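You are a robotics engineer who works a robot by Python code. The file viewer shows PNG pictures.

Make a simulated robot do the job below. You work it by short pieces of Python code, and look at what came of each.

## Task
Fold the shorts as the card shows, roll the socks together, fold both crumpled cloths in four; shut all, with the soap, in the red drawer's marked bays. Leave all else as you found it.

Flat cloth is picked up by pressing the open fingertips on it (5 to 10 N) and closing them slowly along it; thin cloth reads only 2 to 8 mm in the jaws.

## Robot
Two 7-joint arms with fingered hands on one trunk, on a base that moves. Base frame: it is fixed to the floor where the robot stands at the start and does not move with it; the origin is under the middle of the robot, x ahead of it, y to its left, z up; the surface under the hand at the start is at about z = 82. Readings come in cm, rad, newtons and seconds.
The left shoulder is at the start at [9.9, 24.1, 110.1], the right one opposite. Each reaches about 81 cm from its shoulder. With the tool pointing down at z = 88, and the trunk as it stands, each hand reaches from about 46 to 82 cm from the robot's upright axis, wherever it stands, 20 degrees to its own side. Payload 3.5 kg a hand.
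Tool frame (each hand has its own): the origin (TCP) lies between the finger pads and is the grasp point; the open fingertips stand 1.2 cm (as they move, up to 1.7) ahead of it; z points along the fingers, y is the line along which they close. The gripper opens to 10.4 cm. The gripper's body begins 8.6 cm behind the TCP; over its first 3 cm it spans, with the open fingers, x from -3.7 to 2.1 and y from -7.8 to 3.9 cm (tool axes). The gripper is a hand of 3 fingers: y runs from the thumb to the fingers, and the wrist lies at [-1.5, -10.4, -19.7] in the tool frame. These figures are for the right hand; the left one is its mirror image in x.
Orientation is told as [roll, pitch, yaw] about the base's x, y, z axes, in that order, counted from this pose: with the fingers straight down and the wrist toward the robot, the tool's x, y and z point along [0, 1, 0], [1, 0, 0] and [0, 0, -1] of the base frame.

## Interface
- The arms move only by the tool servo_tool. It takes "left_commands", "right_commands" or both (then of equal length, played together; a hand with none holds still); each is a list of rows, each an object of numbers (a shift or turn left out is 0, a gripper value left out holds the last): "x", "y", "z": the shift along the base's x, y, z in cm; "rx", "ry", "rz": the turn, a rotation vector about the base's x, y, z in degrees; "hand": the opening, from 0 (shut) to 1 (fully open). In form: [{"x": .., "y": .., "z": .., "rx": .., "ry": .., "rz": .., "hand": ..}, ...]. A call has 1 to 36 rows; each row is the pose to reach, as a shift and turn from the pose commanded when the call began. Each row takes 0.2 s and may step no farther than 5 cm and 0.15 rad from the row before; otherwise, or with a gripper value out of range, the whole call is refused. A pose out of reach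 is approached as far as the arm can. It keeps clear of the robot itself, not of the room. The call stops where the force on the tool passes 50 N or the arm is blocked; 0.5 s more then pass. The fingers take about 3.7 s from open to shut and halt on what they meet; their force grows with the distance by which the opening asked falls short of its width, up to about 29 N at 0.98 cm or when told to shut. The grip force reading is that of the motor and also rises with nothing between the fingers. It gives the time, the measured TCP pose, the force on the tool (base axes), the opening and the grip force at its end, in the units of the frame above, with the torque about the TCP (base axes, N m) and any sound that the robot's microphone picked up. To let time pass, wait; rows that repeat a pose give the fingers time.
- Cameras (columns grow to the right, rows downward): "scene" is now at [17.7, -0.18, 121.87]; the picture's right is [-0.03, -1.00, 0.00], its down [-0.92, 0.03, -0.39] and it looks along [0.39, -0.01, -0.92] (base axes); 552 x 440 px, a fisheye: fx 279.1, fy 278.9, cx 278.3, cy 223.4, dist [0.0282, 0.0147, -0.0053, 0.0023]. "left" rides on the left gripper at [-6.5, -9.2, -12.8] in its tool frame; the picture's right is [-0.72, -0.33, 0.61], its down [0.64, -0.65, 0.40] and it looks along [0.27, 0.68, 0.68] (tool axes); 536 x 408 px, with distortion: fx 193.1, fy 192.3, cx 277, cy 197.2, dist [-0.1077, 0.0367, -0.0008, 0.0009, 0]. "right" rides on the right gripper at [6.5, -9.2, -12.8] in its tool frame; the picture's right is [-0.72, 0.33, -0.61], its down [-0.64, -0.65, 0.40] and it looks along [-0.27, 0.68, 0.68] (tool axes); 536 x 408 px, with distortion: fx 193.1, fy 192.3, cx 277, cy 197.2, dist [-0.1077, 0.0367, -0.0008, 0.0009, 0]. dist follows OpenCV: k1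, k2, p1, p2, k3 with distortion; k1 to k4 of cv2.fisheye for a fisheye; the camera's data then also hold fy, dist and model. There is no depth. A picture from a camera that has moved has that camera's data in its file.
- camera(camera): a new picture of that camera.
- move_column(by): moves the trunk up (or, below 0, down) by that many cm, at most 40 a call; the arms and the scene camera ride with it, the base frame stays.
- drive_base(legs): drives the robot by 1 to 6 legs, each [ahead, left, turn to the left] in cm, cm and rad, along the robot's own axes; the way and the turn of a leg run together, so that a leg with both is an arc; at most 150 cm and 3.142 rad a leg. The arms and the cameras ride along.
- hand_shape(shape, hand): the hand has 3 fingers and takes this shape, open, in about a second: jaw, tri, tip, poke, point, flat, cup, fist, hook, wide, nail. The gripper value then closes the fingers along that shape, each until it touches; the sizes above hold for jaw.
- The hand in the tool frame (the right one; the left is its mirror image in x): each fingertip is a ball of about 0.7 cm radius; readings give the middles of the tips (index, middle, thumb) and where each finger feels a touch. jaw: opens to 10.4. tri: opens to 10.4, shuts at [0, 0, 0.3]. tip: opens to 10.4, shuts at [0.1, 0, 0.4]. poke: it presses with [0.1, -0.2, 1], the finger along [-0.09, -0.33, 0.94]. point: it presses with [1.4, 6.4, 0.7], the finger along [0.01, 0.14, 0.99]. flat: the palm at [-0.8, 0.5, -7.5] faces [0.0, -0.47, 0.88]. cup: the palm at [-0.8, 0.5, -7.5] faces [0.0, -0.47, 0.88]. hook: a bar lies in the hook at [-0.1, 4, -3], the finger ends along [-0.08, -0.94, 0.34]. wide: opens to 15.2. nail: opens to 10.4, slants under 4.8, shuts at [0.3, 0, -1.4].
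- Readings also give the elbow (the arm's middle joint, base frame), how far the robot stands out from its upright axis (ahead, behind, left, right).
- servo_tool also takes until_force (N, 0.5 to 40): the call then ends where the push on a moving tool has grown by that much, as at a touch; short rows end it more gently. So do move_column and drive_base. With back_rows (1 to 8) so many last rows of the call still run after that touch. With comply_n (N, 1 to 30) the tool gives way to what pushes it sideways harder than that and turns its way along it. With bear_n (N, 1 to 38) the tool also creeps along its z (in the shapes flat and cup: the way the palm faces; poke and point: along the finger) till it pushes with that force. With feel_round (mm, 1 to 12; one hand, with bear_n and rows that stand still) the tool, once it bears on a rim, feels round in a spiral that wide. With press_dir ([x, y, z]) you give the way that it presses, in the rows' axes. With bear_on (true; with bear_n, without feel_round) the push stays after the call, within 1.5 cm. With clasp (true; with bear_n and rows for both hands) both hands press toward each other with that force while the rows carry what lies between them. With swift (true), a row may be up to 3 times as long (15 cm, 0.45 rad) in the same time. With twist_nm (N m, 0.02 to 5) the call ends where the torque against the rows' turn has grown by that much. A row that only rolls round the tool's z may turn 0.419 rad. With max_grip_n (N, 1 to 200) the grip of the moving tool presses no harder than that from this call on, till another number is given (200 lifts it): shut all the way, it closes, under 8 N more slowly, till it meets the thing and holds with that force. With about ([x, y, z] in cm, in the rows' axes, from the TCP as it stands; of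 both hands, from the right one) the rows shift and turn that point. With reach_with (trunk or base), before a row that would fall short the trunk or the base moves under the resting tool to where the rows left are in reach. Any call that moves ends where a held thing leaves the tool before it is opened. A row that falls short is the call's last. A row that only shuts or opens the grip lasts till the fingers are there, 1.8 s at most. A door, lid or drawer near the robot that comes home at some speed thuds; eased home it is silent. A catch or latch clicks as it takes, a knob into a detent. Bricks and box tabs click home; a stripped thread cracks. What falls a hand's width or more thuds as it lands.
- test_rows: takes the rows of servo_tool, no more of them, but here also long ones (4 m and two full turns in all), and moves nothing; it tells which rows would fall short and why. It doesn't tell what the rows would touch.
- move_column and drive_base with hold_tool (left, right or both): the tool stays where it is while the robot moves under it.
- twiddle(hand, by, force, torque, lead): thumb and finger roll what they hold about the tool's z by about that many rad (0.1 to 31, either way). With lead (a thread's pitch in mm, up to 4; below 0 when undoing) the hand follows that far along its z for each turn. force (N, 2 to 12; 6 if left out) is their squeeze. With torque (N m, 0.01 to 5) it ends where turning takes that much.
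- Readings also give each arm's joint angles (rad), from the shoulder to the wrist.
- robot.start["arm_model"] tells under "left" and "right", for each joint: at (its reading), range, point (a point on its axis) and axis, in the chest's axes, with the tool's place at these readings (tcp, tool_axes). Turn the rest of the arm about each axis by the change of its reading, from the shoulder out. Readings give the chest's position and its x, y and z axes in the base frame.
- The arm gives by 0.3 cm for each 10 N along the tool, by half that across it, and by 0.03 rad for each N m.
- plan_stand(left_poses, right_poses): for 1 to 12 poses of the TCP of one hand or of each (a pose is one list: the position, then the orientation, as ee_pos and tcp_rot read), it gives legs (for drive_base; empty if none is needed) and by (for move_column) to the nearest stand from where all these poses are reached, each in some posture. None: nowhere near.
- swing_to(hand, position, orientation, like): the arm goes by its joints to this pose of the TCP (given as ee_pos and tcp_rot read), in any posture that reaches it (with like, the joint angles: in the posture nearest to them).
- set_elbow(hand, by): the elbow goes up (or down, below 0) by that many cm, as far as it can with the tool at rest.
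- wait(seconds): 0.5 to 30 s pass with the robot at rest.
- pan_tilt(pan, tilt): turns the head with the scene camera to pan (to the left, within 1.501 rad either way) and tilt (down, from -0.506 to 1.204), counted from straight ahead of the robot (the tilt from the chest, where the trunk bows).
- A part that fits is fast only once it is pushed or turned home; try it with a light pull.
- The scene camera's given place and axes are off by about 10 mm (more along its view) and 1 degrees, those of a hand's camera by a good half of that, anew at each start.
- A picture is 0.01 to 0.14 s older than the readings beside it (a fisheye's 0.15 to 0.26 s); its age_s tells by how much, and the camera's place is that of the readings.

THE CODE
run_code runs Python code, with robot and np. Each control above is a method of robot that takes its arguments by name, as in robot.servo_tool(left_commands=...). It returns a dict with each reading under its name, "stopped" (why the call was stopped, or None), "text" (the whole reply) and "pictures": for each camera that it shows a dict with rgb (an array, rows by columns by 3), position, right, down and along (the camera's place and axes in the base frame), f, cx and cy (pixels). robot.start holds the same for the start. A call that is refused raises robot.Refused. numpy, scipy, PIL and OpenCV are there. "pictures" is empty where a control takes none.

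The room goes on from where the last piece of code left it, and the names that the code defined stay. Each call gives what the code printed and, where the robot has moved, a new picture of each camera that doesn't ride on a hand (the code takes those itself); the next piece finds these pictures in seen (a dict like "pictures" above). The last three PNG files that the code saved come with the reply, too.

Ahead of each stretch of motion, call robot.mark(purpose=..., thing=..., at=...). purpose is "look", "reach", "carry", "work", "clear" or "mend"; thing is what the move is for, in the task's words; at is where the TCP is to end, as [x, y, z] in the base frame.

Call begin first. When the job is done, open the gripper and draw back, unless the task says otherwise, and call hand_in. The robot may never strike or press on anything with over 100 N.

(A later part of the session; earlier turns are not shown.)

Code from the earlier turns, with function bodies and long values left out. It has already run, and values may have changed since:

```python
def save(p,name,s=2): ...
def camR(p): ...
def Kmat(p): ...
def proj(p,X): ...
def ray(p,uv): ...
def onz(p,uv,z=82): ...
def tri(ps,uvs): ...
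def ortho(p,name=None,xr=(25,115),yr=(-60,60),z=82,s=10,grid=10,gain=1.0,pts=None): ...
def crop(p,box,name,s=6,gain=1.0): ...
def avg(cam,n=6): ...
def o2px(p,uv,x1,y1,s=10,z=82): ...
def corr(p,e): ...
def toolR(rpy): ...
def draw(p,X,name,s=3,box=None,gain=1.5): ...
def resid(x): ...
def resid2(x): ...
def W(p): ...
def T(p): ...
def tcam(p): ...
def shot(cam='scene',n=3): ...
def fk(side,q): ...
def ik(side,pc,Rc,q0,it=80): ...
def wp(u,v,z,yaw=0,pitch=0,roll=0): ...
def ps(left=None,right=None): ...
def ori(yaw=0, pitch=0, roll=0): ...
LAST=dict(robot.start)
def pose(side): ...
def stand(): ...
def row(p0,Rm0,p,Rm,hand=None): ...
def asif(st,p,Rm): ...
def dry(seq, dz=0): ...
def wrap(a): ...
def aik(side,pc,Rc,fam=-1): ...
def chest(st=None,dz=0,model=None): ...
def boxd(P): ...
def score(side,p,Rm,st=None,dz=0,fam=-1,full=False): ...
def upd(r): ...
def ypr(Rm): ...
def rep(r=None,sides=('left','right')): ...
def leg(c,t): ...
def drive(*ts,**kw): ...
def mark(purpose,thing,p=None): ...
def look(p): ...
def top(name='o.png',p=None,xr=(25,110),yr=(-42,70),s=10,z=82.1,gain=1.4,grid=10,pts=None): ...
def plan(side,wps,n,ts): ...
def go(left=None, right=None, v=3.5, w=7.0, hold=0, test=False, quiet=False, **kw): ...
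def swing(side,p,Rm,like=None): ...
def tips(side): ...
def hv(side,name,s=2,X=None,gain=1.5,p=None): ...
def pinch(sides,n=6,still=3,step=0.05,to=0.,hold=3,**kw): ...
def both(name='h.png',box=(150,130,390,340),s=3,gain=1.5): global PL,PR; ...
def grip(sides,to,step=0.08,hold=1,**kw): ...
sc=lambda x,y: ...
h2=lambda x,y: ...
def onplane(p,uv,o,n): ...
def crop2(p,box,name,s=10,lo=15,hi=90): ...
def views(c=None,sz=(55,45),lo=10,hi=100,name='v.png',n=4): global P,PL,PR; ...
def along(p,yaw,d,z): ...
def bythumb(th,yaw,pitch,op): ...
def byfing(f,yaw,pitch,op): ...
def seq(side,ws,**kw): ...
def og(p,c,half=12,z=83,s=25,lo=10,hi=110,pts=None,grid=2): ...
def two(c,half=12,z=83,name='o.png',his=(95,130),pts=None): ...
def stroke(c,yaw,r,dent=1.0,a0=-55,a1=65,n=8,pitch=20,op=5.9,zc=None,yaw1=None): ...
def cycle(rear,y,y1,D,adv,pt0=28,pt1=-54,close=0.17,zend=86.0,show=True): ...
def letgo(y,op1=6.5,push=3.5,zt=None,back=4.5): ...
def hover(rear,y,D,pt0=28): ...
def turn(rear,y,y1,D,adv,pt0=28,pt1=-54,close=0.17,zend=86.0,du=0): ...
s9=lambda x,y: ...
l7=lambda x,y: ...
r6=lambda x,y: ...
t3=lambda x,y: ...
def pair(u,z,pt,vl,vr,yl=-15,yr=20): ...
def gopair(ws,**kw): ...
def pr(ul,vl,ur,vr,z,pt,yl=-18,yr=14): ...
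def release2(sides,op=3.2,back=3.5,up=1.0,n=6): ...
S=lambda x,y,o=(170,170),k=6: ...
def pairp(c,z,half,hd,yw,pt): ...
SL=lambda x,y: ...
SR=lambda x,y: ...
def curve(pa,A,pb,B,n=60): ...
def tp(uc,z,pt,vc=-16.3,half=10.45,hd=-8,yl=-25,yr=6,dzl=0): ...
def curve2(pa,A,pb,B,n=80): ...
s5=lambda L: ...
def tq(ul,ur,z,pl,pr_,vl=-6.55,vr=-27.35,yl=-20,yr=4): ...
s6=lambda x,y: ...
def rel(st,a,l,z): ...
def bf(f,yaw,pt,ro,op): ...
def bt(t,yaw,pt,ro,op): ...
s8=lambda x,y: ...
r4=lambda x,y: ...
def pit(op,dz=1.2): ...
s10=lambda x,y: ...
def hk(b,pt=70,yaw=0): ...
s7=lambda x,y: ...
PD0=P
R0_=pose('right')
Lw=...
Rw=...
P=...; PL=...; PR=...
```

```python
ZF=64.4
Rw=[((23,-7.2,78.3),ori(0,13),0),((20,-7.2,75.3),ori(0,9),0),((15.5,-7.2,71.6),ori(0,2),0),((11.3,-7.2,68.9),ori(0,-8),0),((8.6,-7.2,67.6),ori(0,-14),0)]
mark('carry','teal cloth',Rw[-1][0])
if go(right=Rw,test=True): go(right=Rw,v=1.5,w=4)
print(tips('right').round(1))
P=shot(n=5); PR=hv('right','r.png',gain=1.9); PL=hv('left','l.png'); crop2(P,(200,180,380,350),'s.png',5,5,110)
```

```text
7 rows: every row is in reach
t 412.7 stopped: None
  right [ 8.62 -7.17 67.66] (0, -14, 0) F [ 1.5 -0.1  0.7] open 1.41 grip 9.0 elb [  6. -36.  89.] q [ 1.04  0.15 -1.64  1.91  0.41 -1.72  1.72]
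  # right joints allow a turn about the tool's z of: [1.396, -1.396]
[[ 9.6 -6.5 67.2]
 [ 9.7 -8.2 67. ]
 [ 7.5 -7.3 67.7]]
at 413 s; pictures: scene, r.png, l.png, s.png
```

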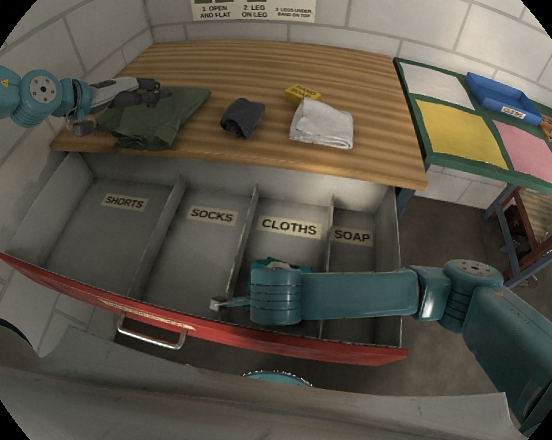

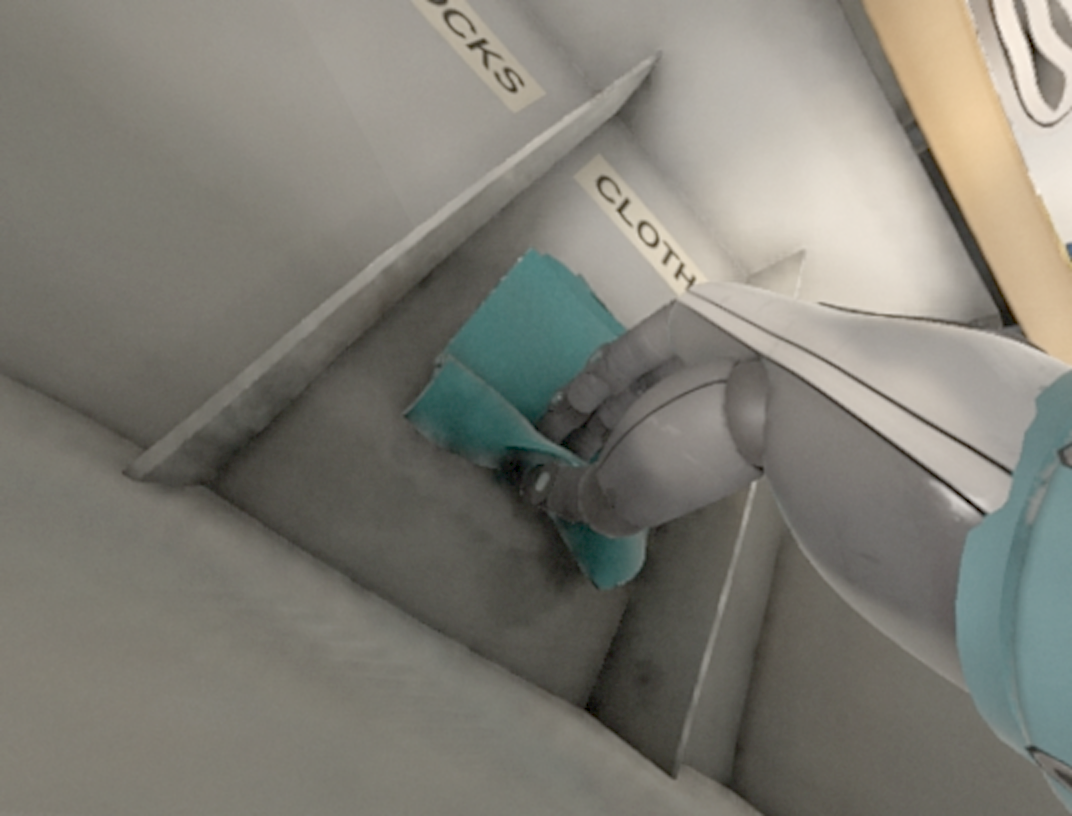

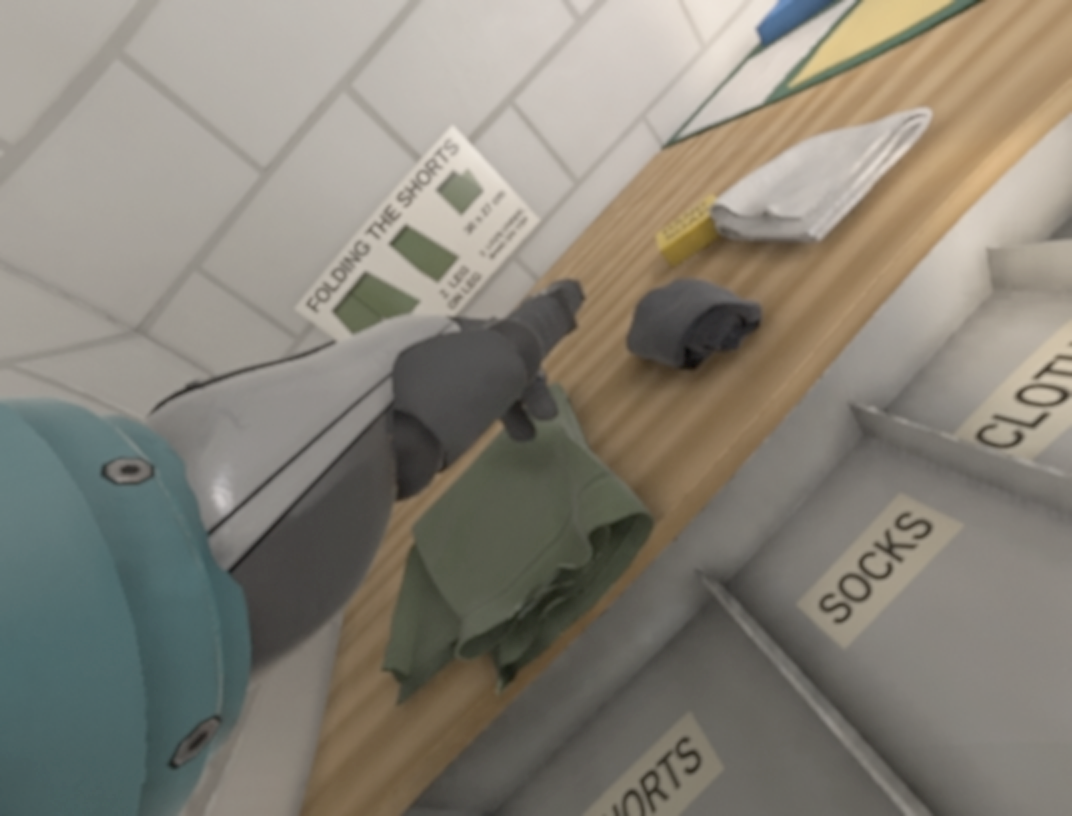

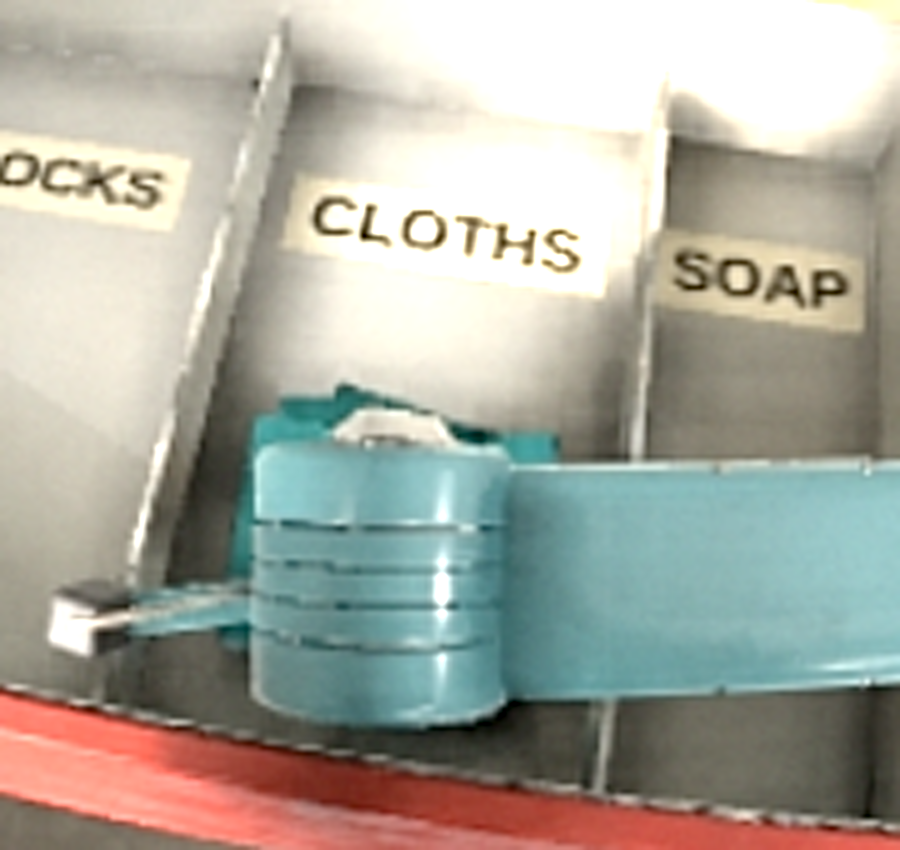

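```python
P=shot(n=10); PR=shot('right',10)
crop2(P,(238,245,322,300),'s.png',12,5,110); crop2(PR,(190,110,335,305),'r.png',5,20,110)
two((13,-7),half=12,z=65.3,his=(110,110))
```

```text
at 413 s; pictures: s.png, r.png, o.png
```

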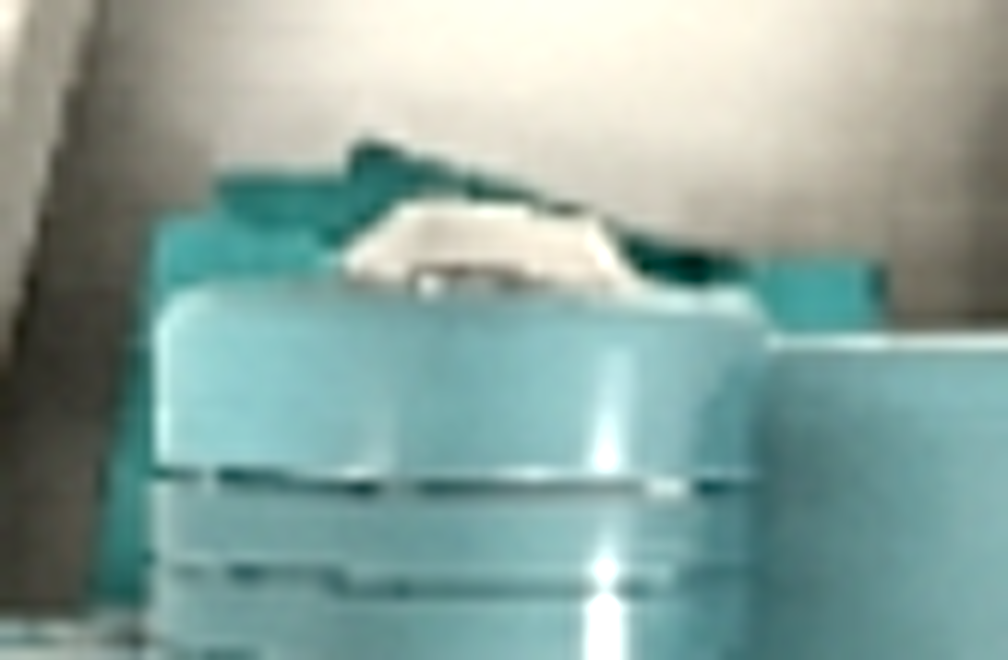

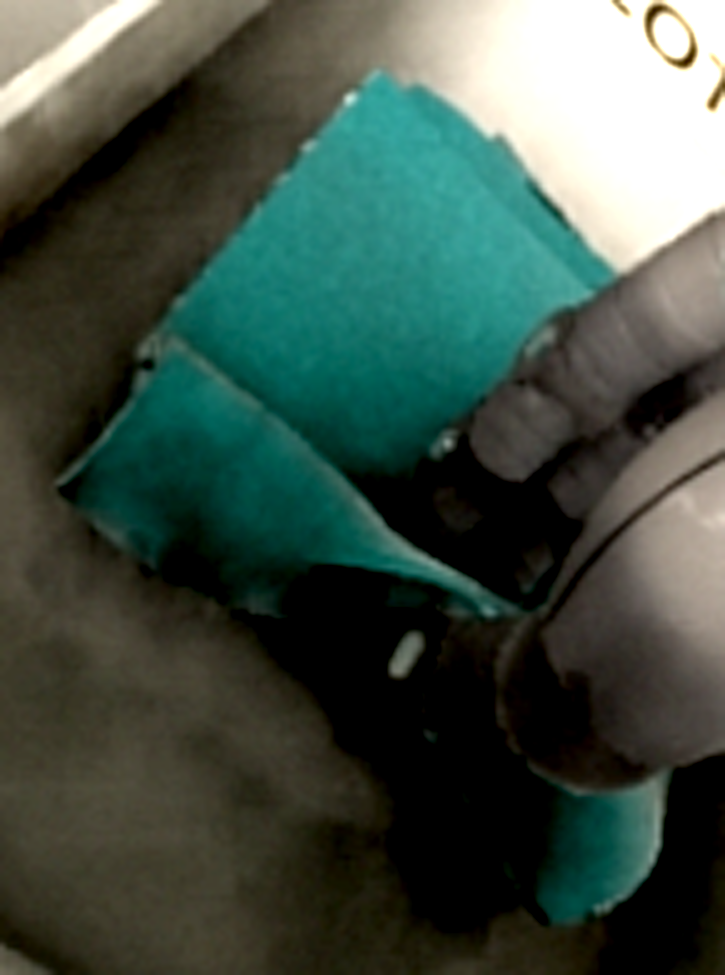

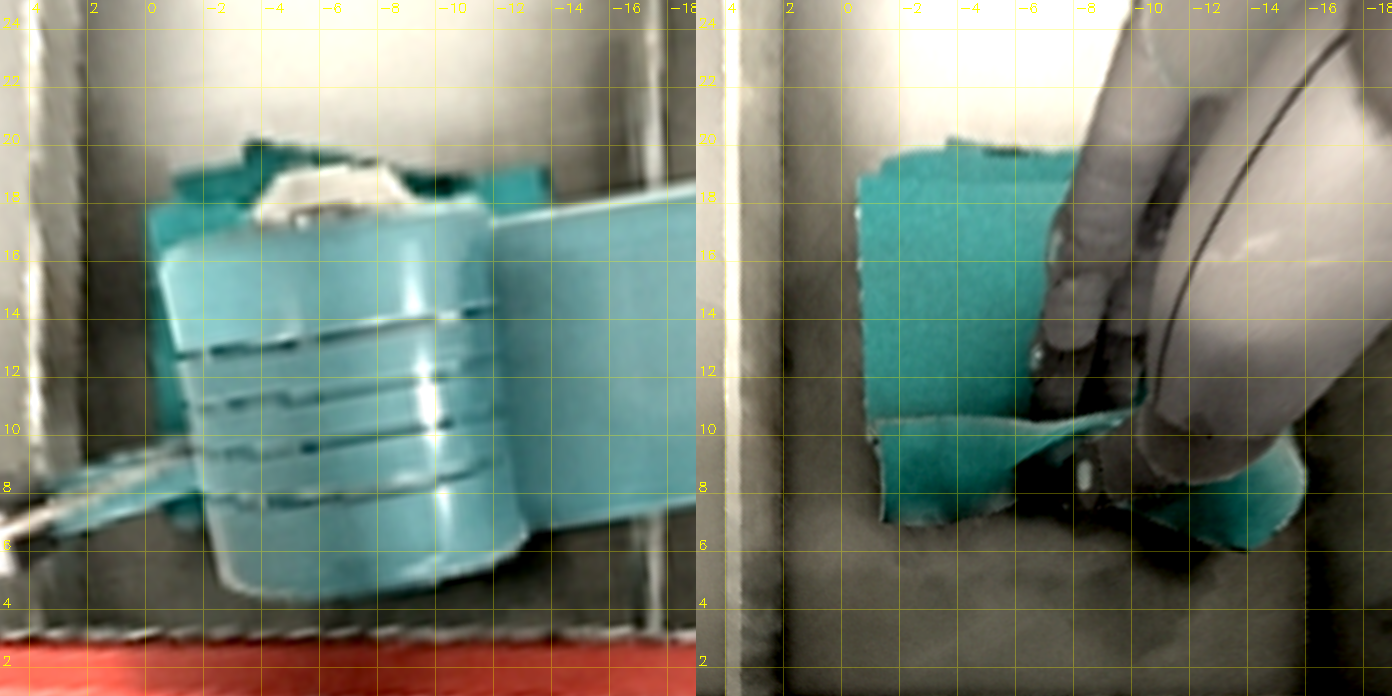

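```python
ws=[bf(f,0,pt,0,op) for f,pt,op in [((9.4,-7.4,66.9),-14,1.9),((9.3,-7.4,66.8),-14,2.5),((9.2,-7.4,66.8),-14,3.0),((9.2,-7.4,66.9),-14,3.5),((9.4,-7.4,67.6),-14,3.8),((10,-7.4,69.5),-13,4),((12,-8,73),-10,4.3),((15,-9.5,76.5),-6,4.6)]]
mark('clear','teal cloth',ws[-1][0])
seq('right',ws)
go(right=[((20,-15,83),ori(20,0),0.46),((27,-22,90),ori(45,5),0.46)],v=3,w=8)
P=shot(n=8); crop2(P,(228,235,338,335),'s.png',9,5,110); PR=hv('right','r.png',gain=1.9)
two((13,-7),half=12,z=65.3,his=(110,110))
```

```text
t 414.7 stopped: None
  right [11.98 -9.34 77.14] (0, -6, 0) F [-0.4 -0.3 -0.1] open 4.6 grip 0.1 elb [  9. -38.  93.] q [ 1.19  0.19 -1.53  2.13  0.47 -1.92  1.71]
  # right joints allow a turn about the tool's z of: [1.222, -4.538]
t 416.8 stopped: None
  right [ 27.04 -22.01  90.01] (45, 5, 0) F [ 0.4 -0.2  0.2] open 4.69 grip 0.1 elb [  6. -56. 105.] q [ 1.52  0.86 -1.28  2.05  1.16 -1.04  0.44]
  # right joints allow a turn about the tool's z of: [2.443, -3.316]
at 417 s; pictures: scene, s.png, r.png, o.png
```

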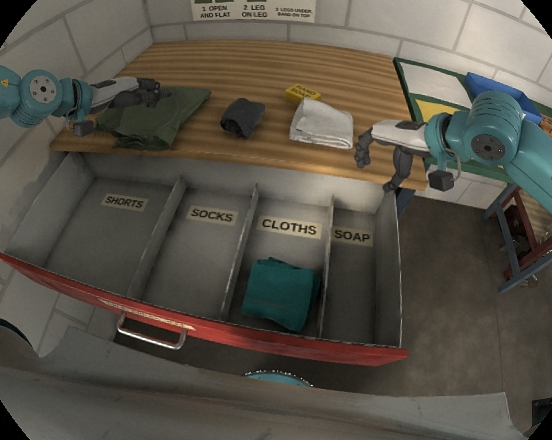

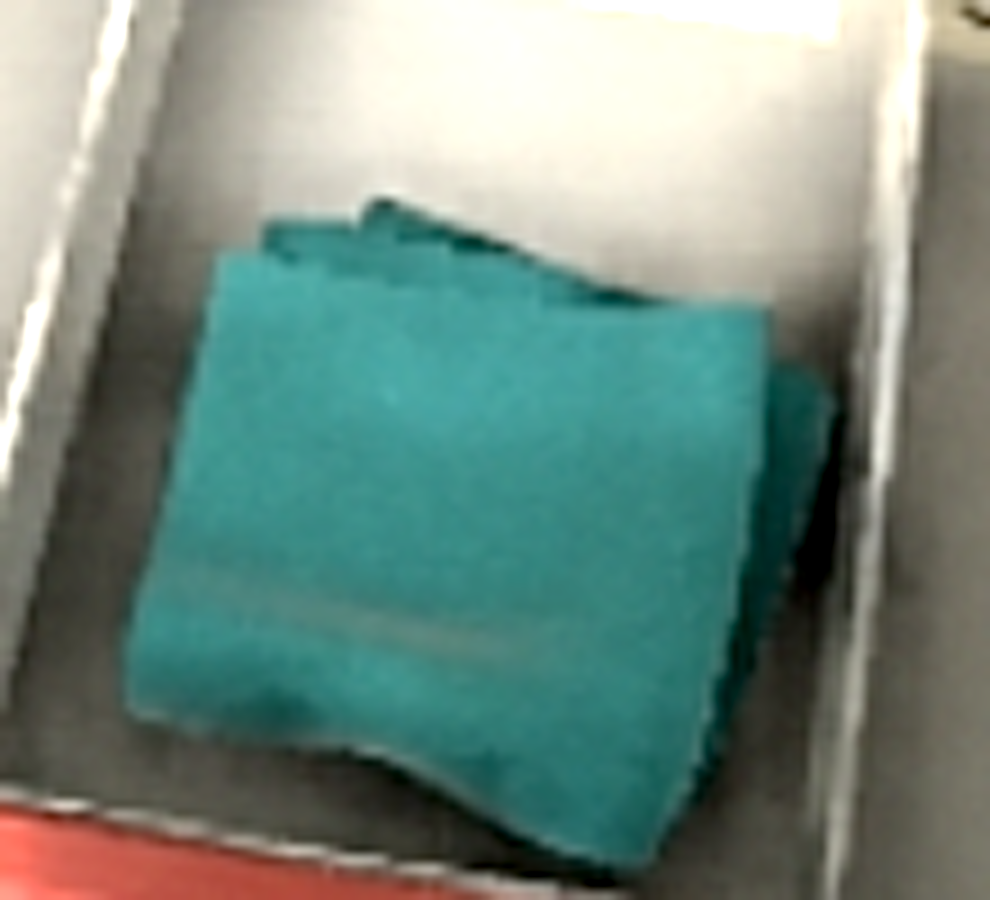

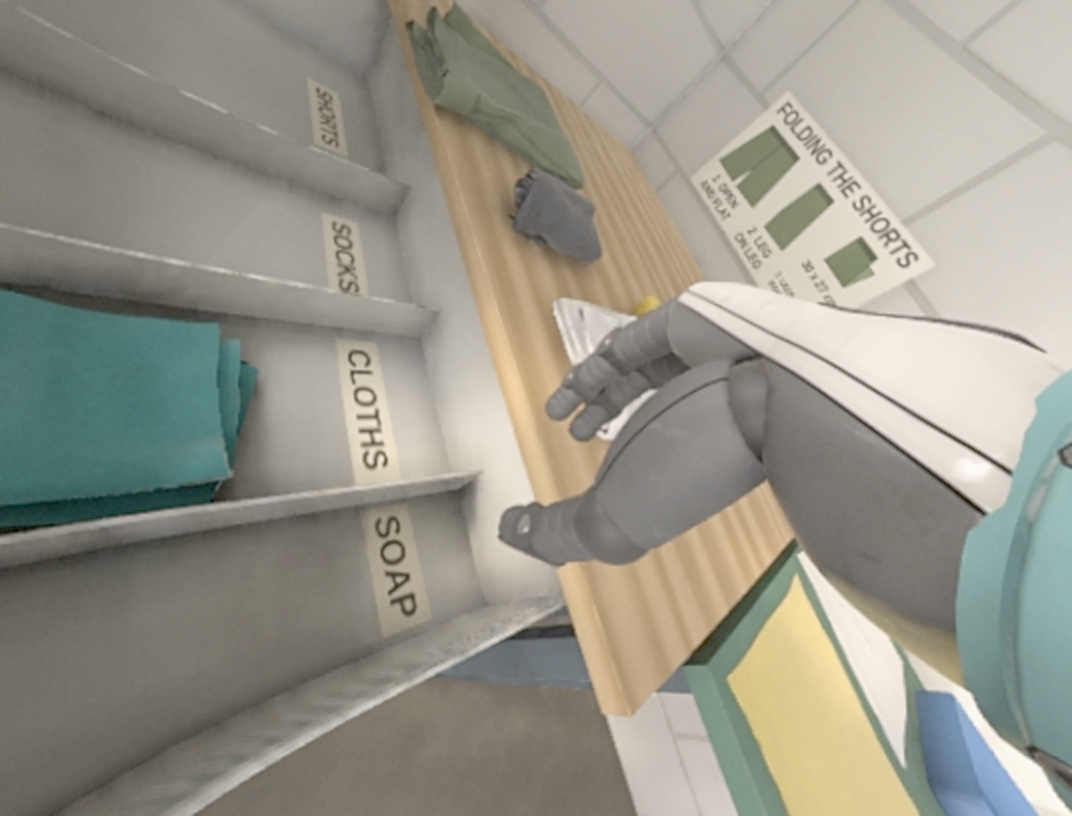

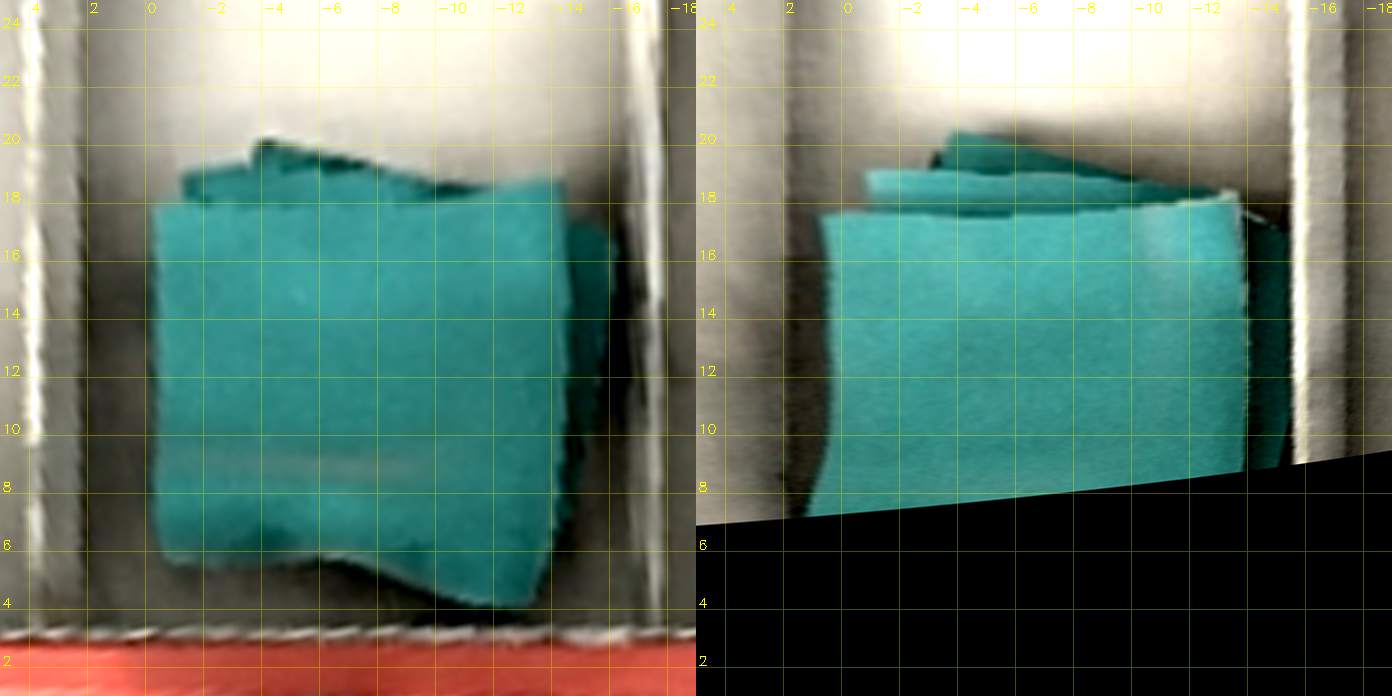

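```python
s9=lambda x,y:S(x,y,(228,235),9)
for nm,a,b in [('c1',(220,250),(219,323)),('c2',(265,221),(239,339)),('c3',(375,198),(257,367)),('topR',(768,308),(231,474))]:
    r_=tri([P,PR],[s9(*a),h2(*b)]); print(nm,r_[0].round(2),np.round(r_[1],2))
def bi(f,yaw,pt,op,ro=0):   # pose by the index tip (right hand)
    Rm=ori(yaw,pt,ro); return (np.asarray(f,float)-Rm@np.array([.6,(op/2+.72),.33]),Rm,op/10.4)
w=bi((19.4,-4.7,69.3),60,-6,5.2)
mark('mend','teal cloth',bi((19.4,-4.7,66),60,-6,5.2)[0])
Rw=[((21,-11,80),ori(55,-2),0.5),w]
if go(right=Rw,test=True): go(right=Rw,v=2.8,w=7)
print(tips('right').round(1))
P=shot(n=6); PR=hv('right','r.png',gain=2.0); two((16,-7),half=9,z=65.4,his=(110,110))
```

```text
c1 [17.43 -0.49 66.76] [0.15 0.15]
c2 [18.91 -1.26 65.75] [0.16 0.16]
c3 [20.23 -3.86 65.42] [0.17 0.17]
topR [ 18.05 -14.11  67.12] [0.16 0.16]
8 rows: every row is in reach
t 419.3 stopped: None
  right [18.21 -7.77 69.91] (60, -6, 0) F [0.2 0.1 0.3] open 5.15 grip 0.0 elb [ 10. -43.  95.] q [ 1.26  0.36 -1.6   1.77  0.79 -0.98  0.49]
  # right joints allow a turn about the tool's z of: [1.571, -1.92]
[[ 19.3  -4.8  69.2]
 [ 20.8  -5.5  69.2]
 [ 16.5 -10.7  70.1]]
at 419 s; pictures: scene, r.png, o.png
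```

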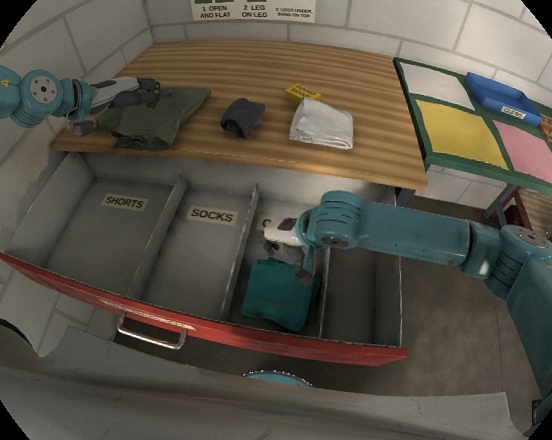

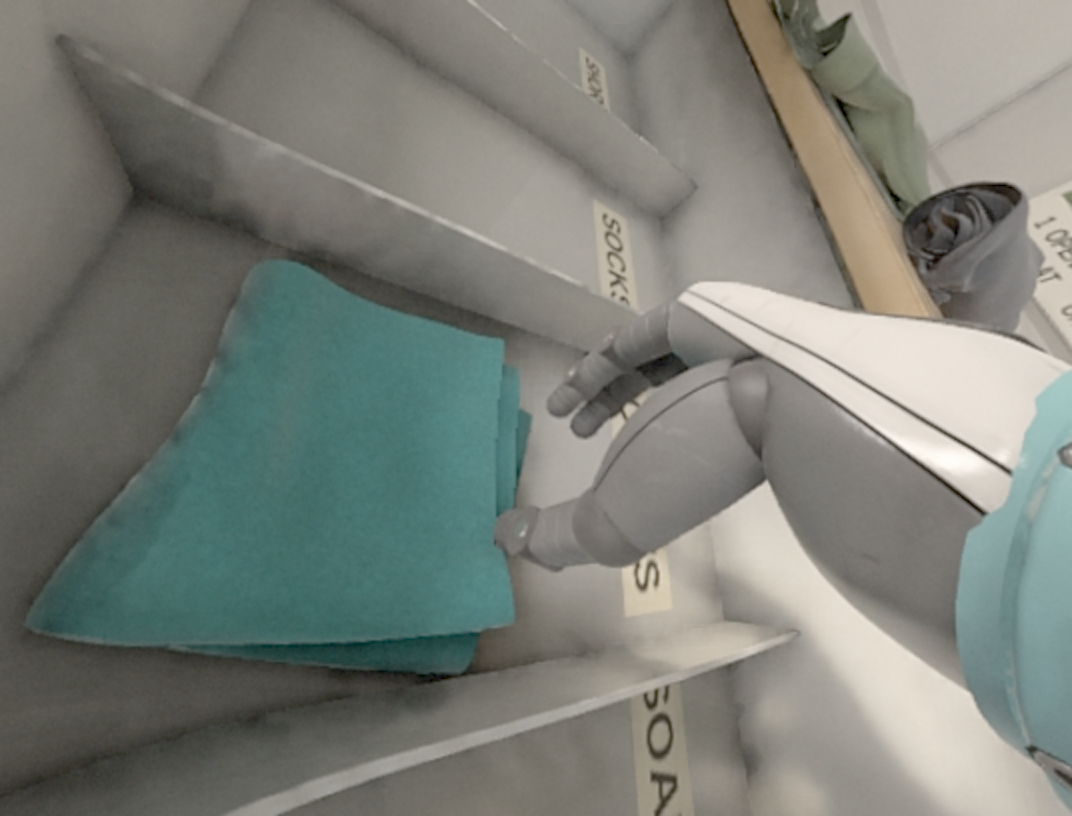

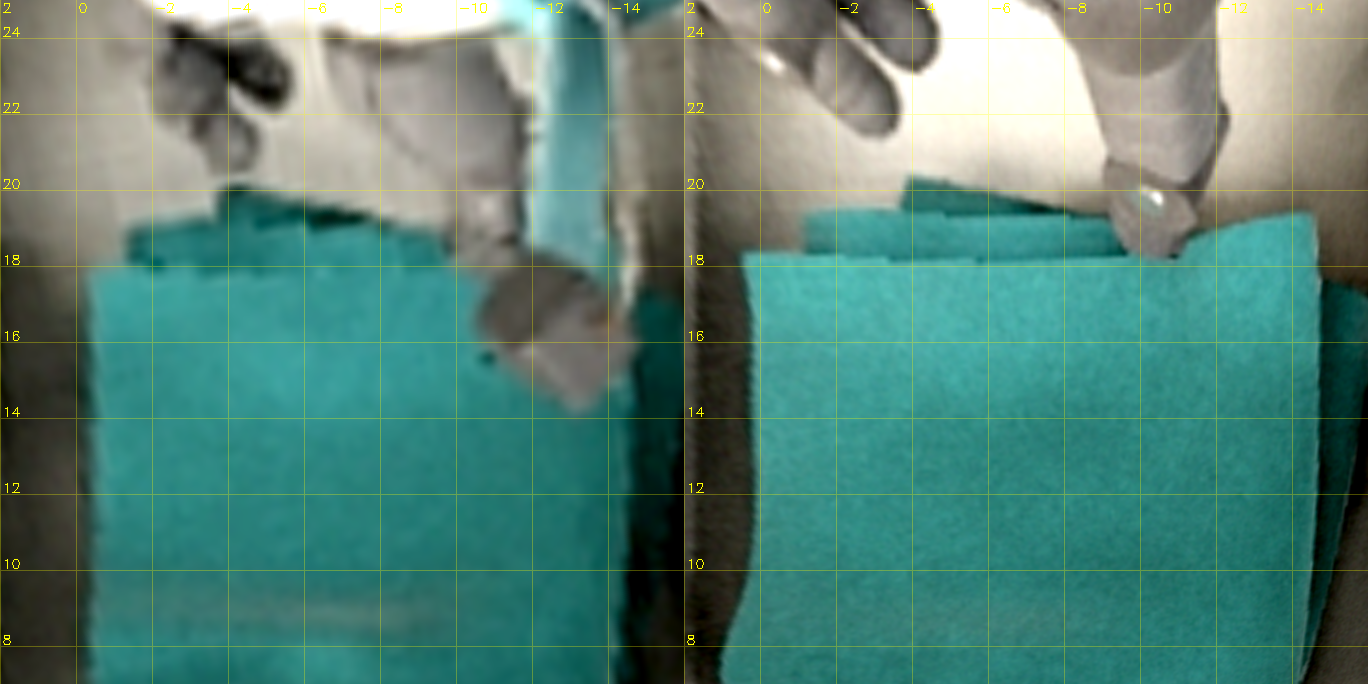

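```python
pin=(19.65,-4.5)
F0=T(LAST['right_contact_force'])
ws=[bi((*pin,68),56,-9,4.7),bi((*pin,66.8),55,-9,4.6),bi((*pin,66.1),55,-8,4.6),bi((*pin,65.75),55,-6,4.6),bi((*pin,65.75),55,-6,4.6)]
seq('right',ws); print(tips('right').round(2),F0.round(1))
ws=[bi((*pin,65.75),55+7.4*f,-6+1.8*f,4.6+2.6*f) for f in np.linspace(0,1,8)[1:]]
seq('right',ws); print(tips('right').round(2))
P=shot(n=6); PR=hv('right','r.png',gain=2.0); two((14,-7),half=10,z=65.6,his=(110,110))
```

```text
t 420.6 stopped: None
  right [18.45 -7.25 66.56] (55, -6, 0) F [ 0.8 -0.2  3.4] open 4.58 grip 0.0 elb [  9. -42.  93.] q [ 1.18  0.32 -1.6   1.68  0.68 -0.96  0.58]
  # right joints allow a turn about the tool's z of: [2.269, -1.745]
[[19.62 -4.51 65.91]
 [21.   -5.45 65.81]
 [16.66 -9.85 66.6 ]] [0.2 0.1 0.3]
t 422.5 stopped: None
  right [18.19 -8.48 66.41] (62, -4, 0) F [1.  1.3 2.7] open 7.44 grip 0.1 elb [  9. -43.  94.] q [ 1.2   0.38 -1.63  1.7   0.76 -0.84  0.42]
  # right joints allow a turn about the tool's z of: [1.92, -1.92]
[[ 19.66  -4.44  65.68]
 [ 21.16  -5.25  65.73]
 [ 16.01 -12.79  66.54]]
at 422 s; pictures: scene, r.png, o.png
```

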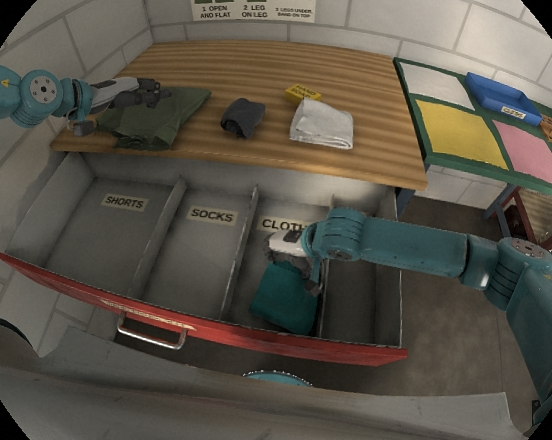

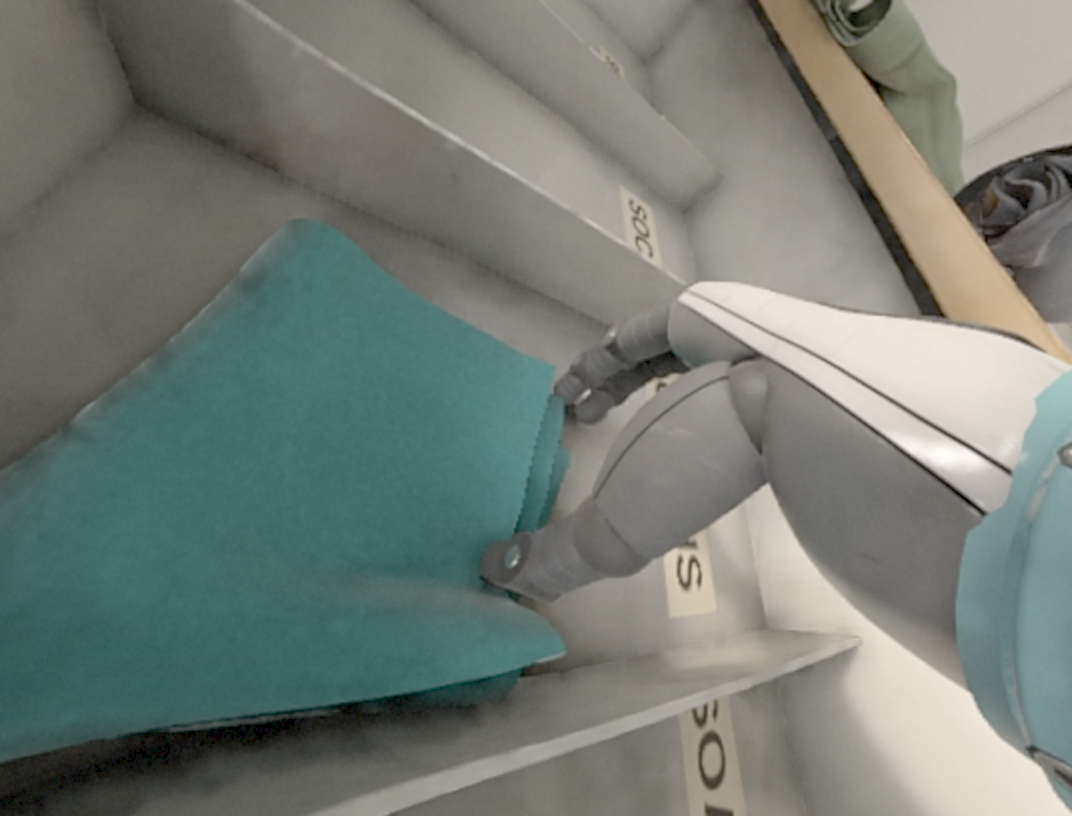

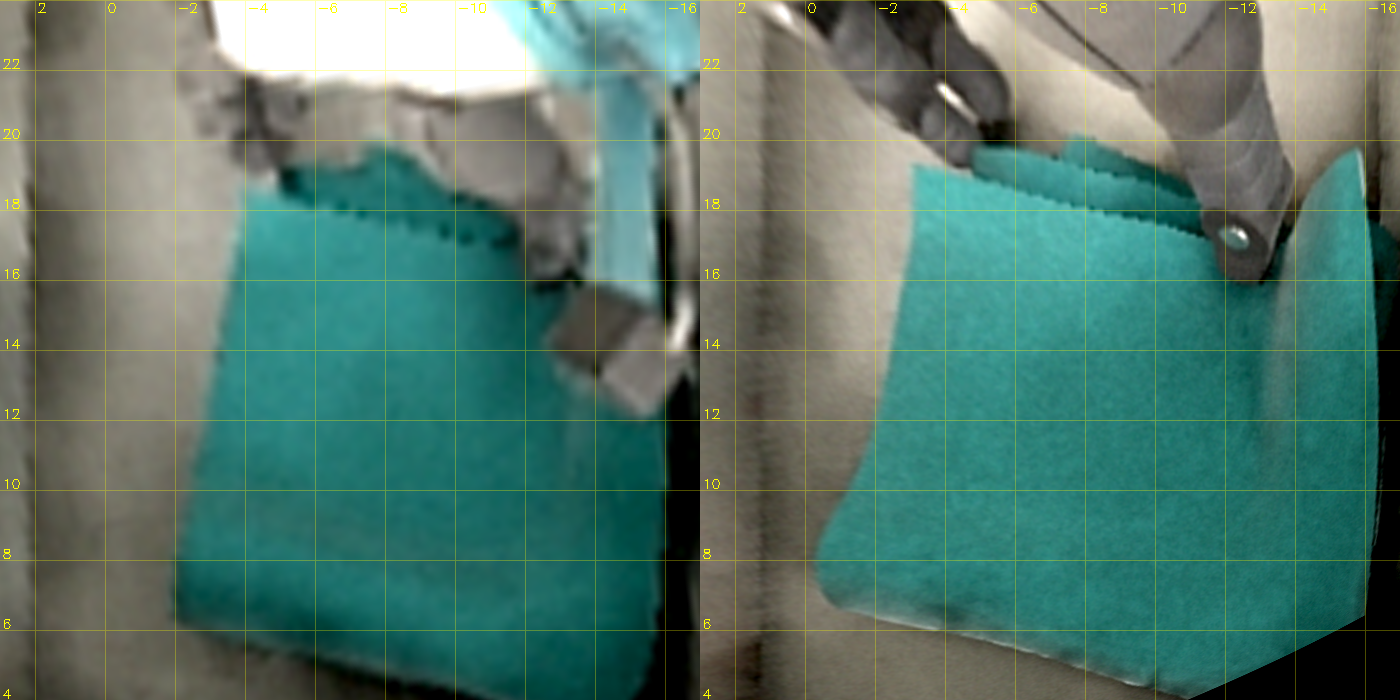

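```python
def two_tip(idx,th):
    # right hand pose with the index tip at idx and the thumb tip at th
    d=np.array(idx,float)-np.array(th,float); L=np.linalg.norm(d); span=np.sqrt(L*L-.36); op=span-1.5
    hz=np.hypot(d[0],d[1]); yaw=np.degrees(np.arctan2(d[1],d[0])-np.arcsin(.6/hz)); pt=np.degrees(np.arcsin((d[2]+.08)/span))
    return bi(idx,yaw,pt,op)
th=(16.0,-12.8)
ws=[two_tip((19.7,-4.8,67),(*th,66.7)),two_tip((19.7,-5.5,67.4),(*th,66.8)),two_tip((19.7,-6.1,67.4),(*th,66.8)),two_tip((19.6,-6.7,67.4),(*th,66.8)),two_tip((19.6,-7.3,67.4),(*th,66.8)),two_tip((19.5,-7.9,67.3),(*th,66.8)),two_tip((19.45,-8.25,67.0),(*th,66.9)),two_tip((19.45,-8.25,66.9),(*th,66.9))]
mark('mend','teal cloth',ws[-1][0])
seq('right',ws); F0=T(LAST['right_contact_force']); T0=T(LAST['right_torque']); print(tips('right').round(2),F0.round(2),T0.round(3))
ws=[two_tip((19.45,-8.25,66.0),(*th,66.8)),two_tip((19.45,-8.25,65.5),(*th,66.6)),two_tip((19.45,-8.25,65.5),(*th,66.6))]
seq('right',ws); print(tips('right').round(2),(T(LAST['right_contact_force'])-F0).round(2),(T(LAST['right_torque'])-T0).round(3))
P=shot(n=6); PR=hv('right','r.png',gain=2.0); two((14,-7),half=10,z=65.6,his=(110,110))
```

```text
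t 424.7 stopped: None
  right [ 18.   -10.83  67.13] (47, 1, 0) F [-0.5 -0.6  1.8] open 4.22 grip 0.1 elb [  5. -46.  91.] q [ 1.03  0.49 -1.5   1.88  0.41 -0.97  0.73]
  # right joints allow a turn about the tool's z of: [1.745, -3.316]
[[ 19.4   -8.44  66.72]
 [ 20.76  -9.56  66.73]
 [ 16.01 -12.91  66.84]] [-0.49 -0.61  1.8 ] [0.021 0.045 0.02 ]
t 425.6 stopped: None
  right [ 18.06 -10.64  66.44] (47, -10, 0) F [1.2 0.1 5.4] open 4.31 grip 0.0 elb [  7. -43.  92.] q [ 1.11  0.38 -1.51  1.76  0.62 -1.1   0.65]
  # right joints allow a turn about the tool's z of: [2.443, -1.92]
[[ 19.52  -8.25  65.53]
 [ 20.74  -9.46  65.54]
 [ 16.06 -12.73  66.67]] [1.68 0.76 3.6 ] [-0.012  0.059  0.02 ]
at 426 s; pictures: scene, r.png, o.png
```

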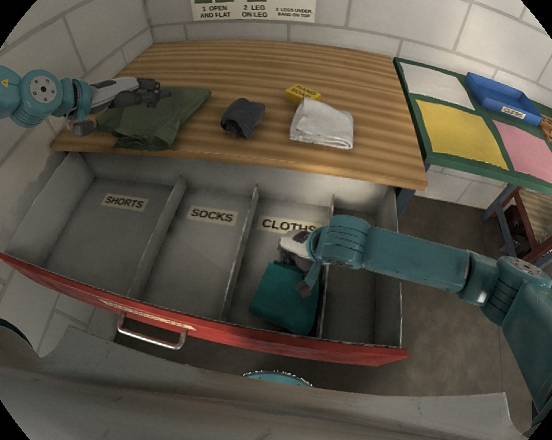

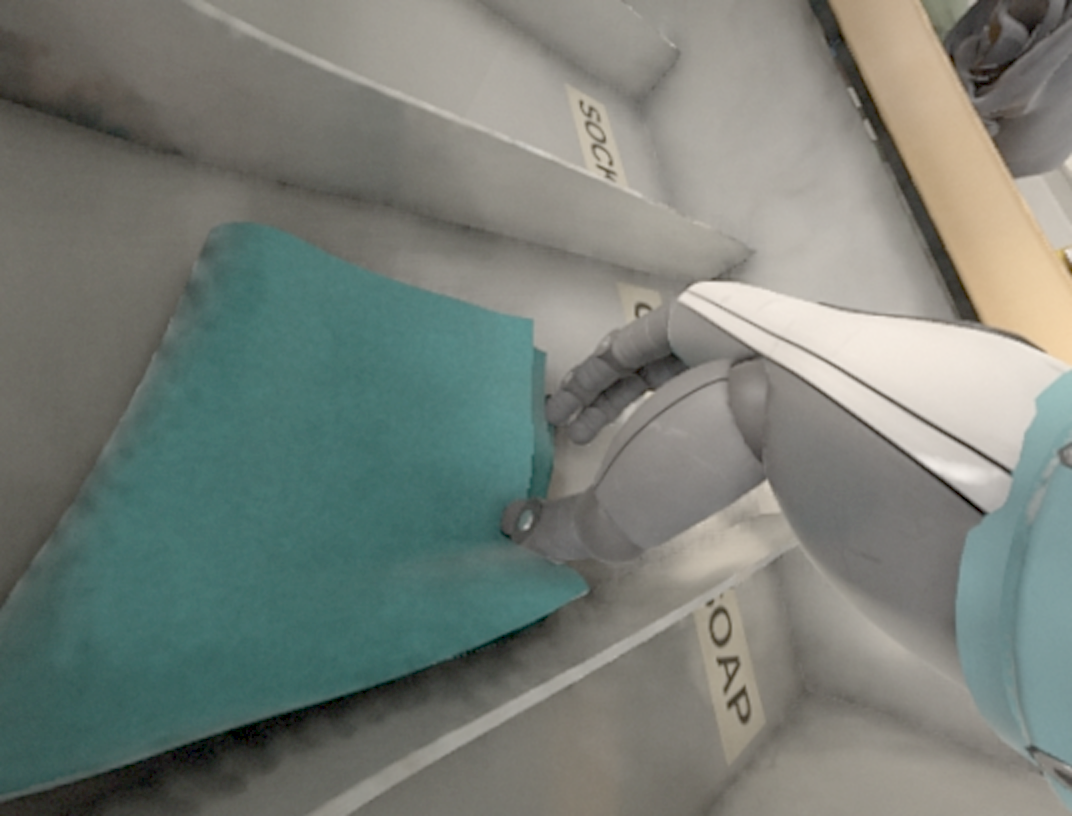

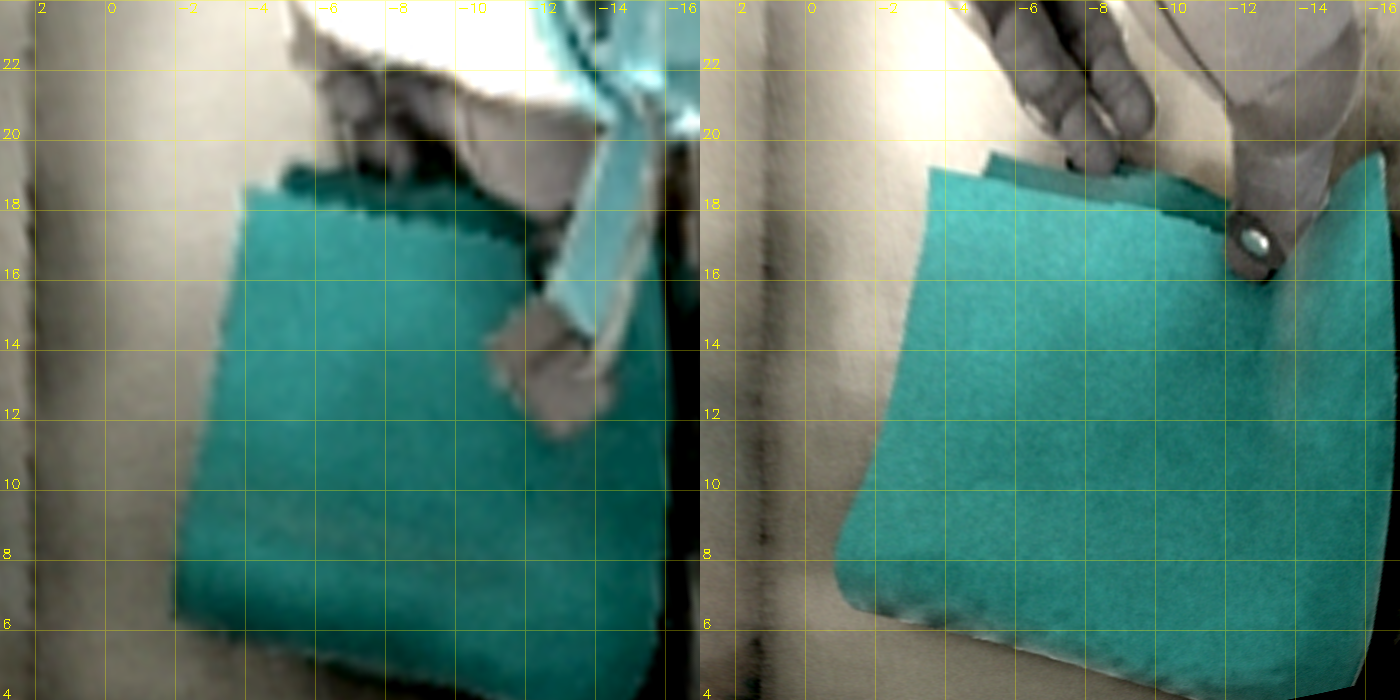

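```python
def split():
    F=T(LAST['right_contact_force'])-Fz; Tq=T(LAST['right_torque'])-Tz; y=np.radians(ypr(pose('right')[1])[0]); e=np.array([np.cos(y),np.sin(y),0]); a=np.array([e[1],-e[0],0])
    r_=(LAST['right_opening']+1.5)/200; d=(Tq@a-0.008*(F@e))/r_; print('index %.1f thumb %.1f  Fe %.1f'%((F[2]+d)/2,(F[2]-d)/2,F@e))
Fz=np.array([.2,.1,.3]); Tz=T0+1.5*.028*np.array([.73,-.68,0]); split()
ws=[two_tip((19.45,-8.25,65.2),(*th,66.85))]*2
seq('right',ws); print(tips('right').round(2)); split()
```

```text
index 0.9 thumb 4.2  Fe 0.7
t 426.5 stopped: None
  right [ 18.14 -10.54  66.56] (47, -15, 0) F [ 2.3 -0.3 10.4] open 4.47 grip 0.1 elb [  8. -42.  92.] q [ 1.15  0.33 -1.51  1.68  0.73 -1.17  0.61]
  # right joints allow a turn about the tool's z of: [2.094, -1.745]
[[ 19.47  -8.37  65.51]
 [ 20.76  -9.37  65.35]
 [ 16.06 -12.74  67.13]]
index 7.4 thumb 2.7  Fe 1.1
at 426 s; pictures: scene
```

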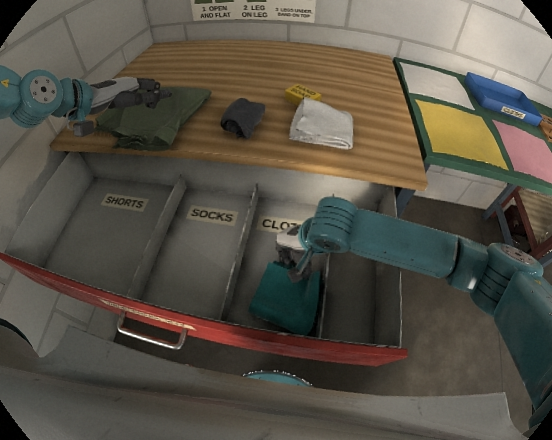

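```python
ws=[two_tip((19.47+.3*f,-8.37+3.0*f,65.53),(16.06,-12.74,67.08)) for f in np.linspace(0,1,9)[1:]]
seq('right',ws); print(tips('right').round(2)); split()
P=shot(n=6); PR=hv('right','r.png',gain=2.0); two((14,-7),half=10,z=65.6,his=(110,110))
```

```text
t 428.6 stopped: None
  right [18.18 -9.17 66.62] (59, -10, 0) F [ 2.1  0.9 10.1] open 7.17 grip 9.4 elb [  8. -42.  93.] q [ 1.17  0.35 -1.55  1.69  0.78 -1.01  0.42]
  # right joints allow a turn about the tool's z of: [2.269, -1.745]
[[ 20.13  -5.    65.44]
 [ 21.06  -6.53  65.55]
 [ 15.97 -12.74  67.02]]
index 8.0 thumb 1.8  Fe 1.7
at 430 s; pictures: scene, r.png, o.png
```

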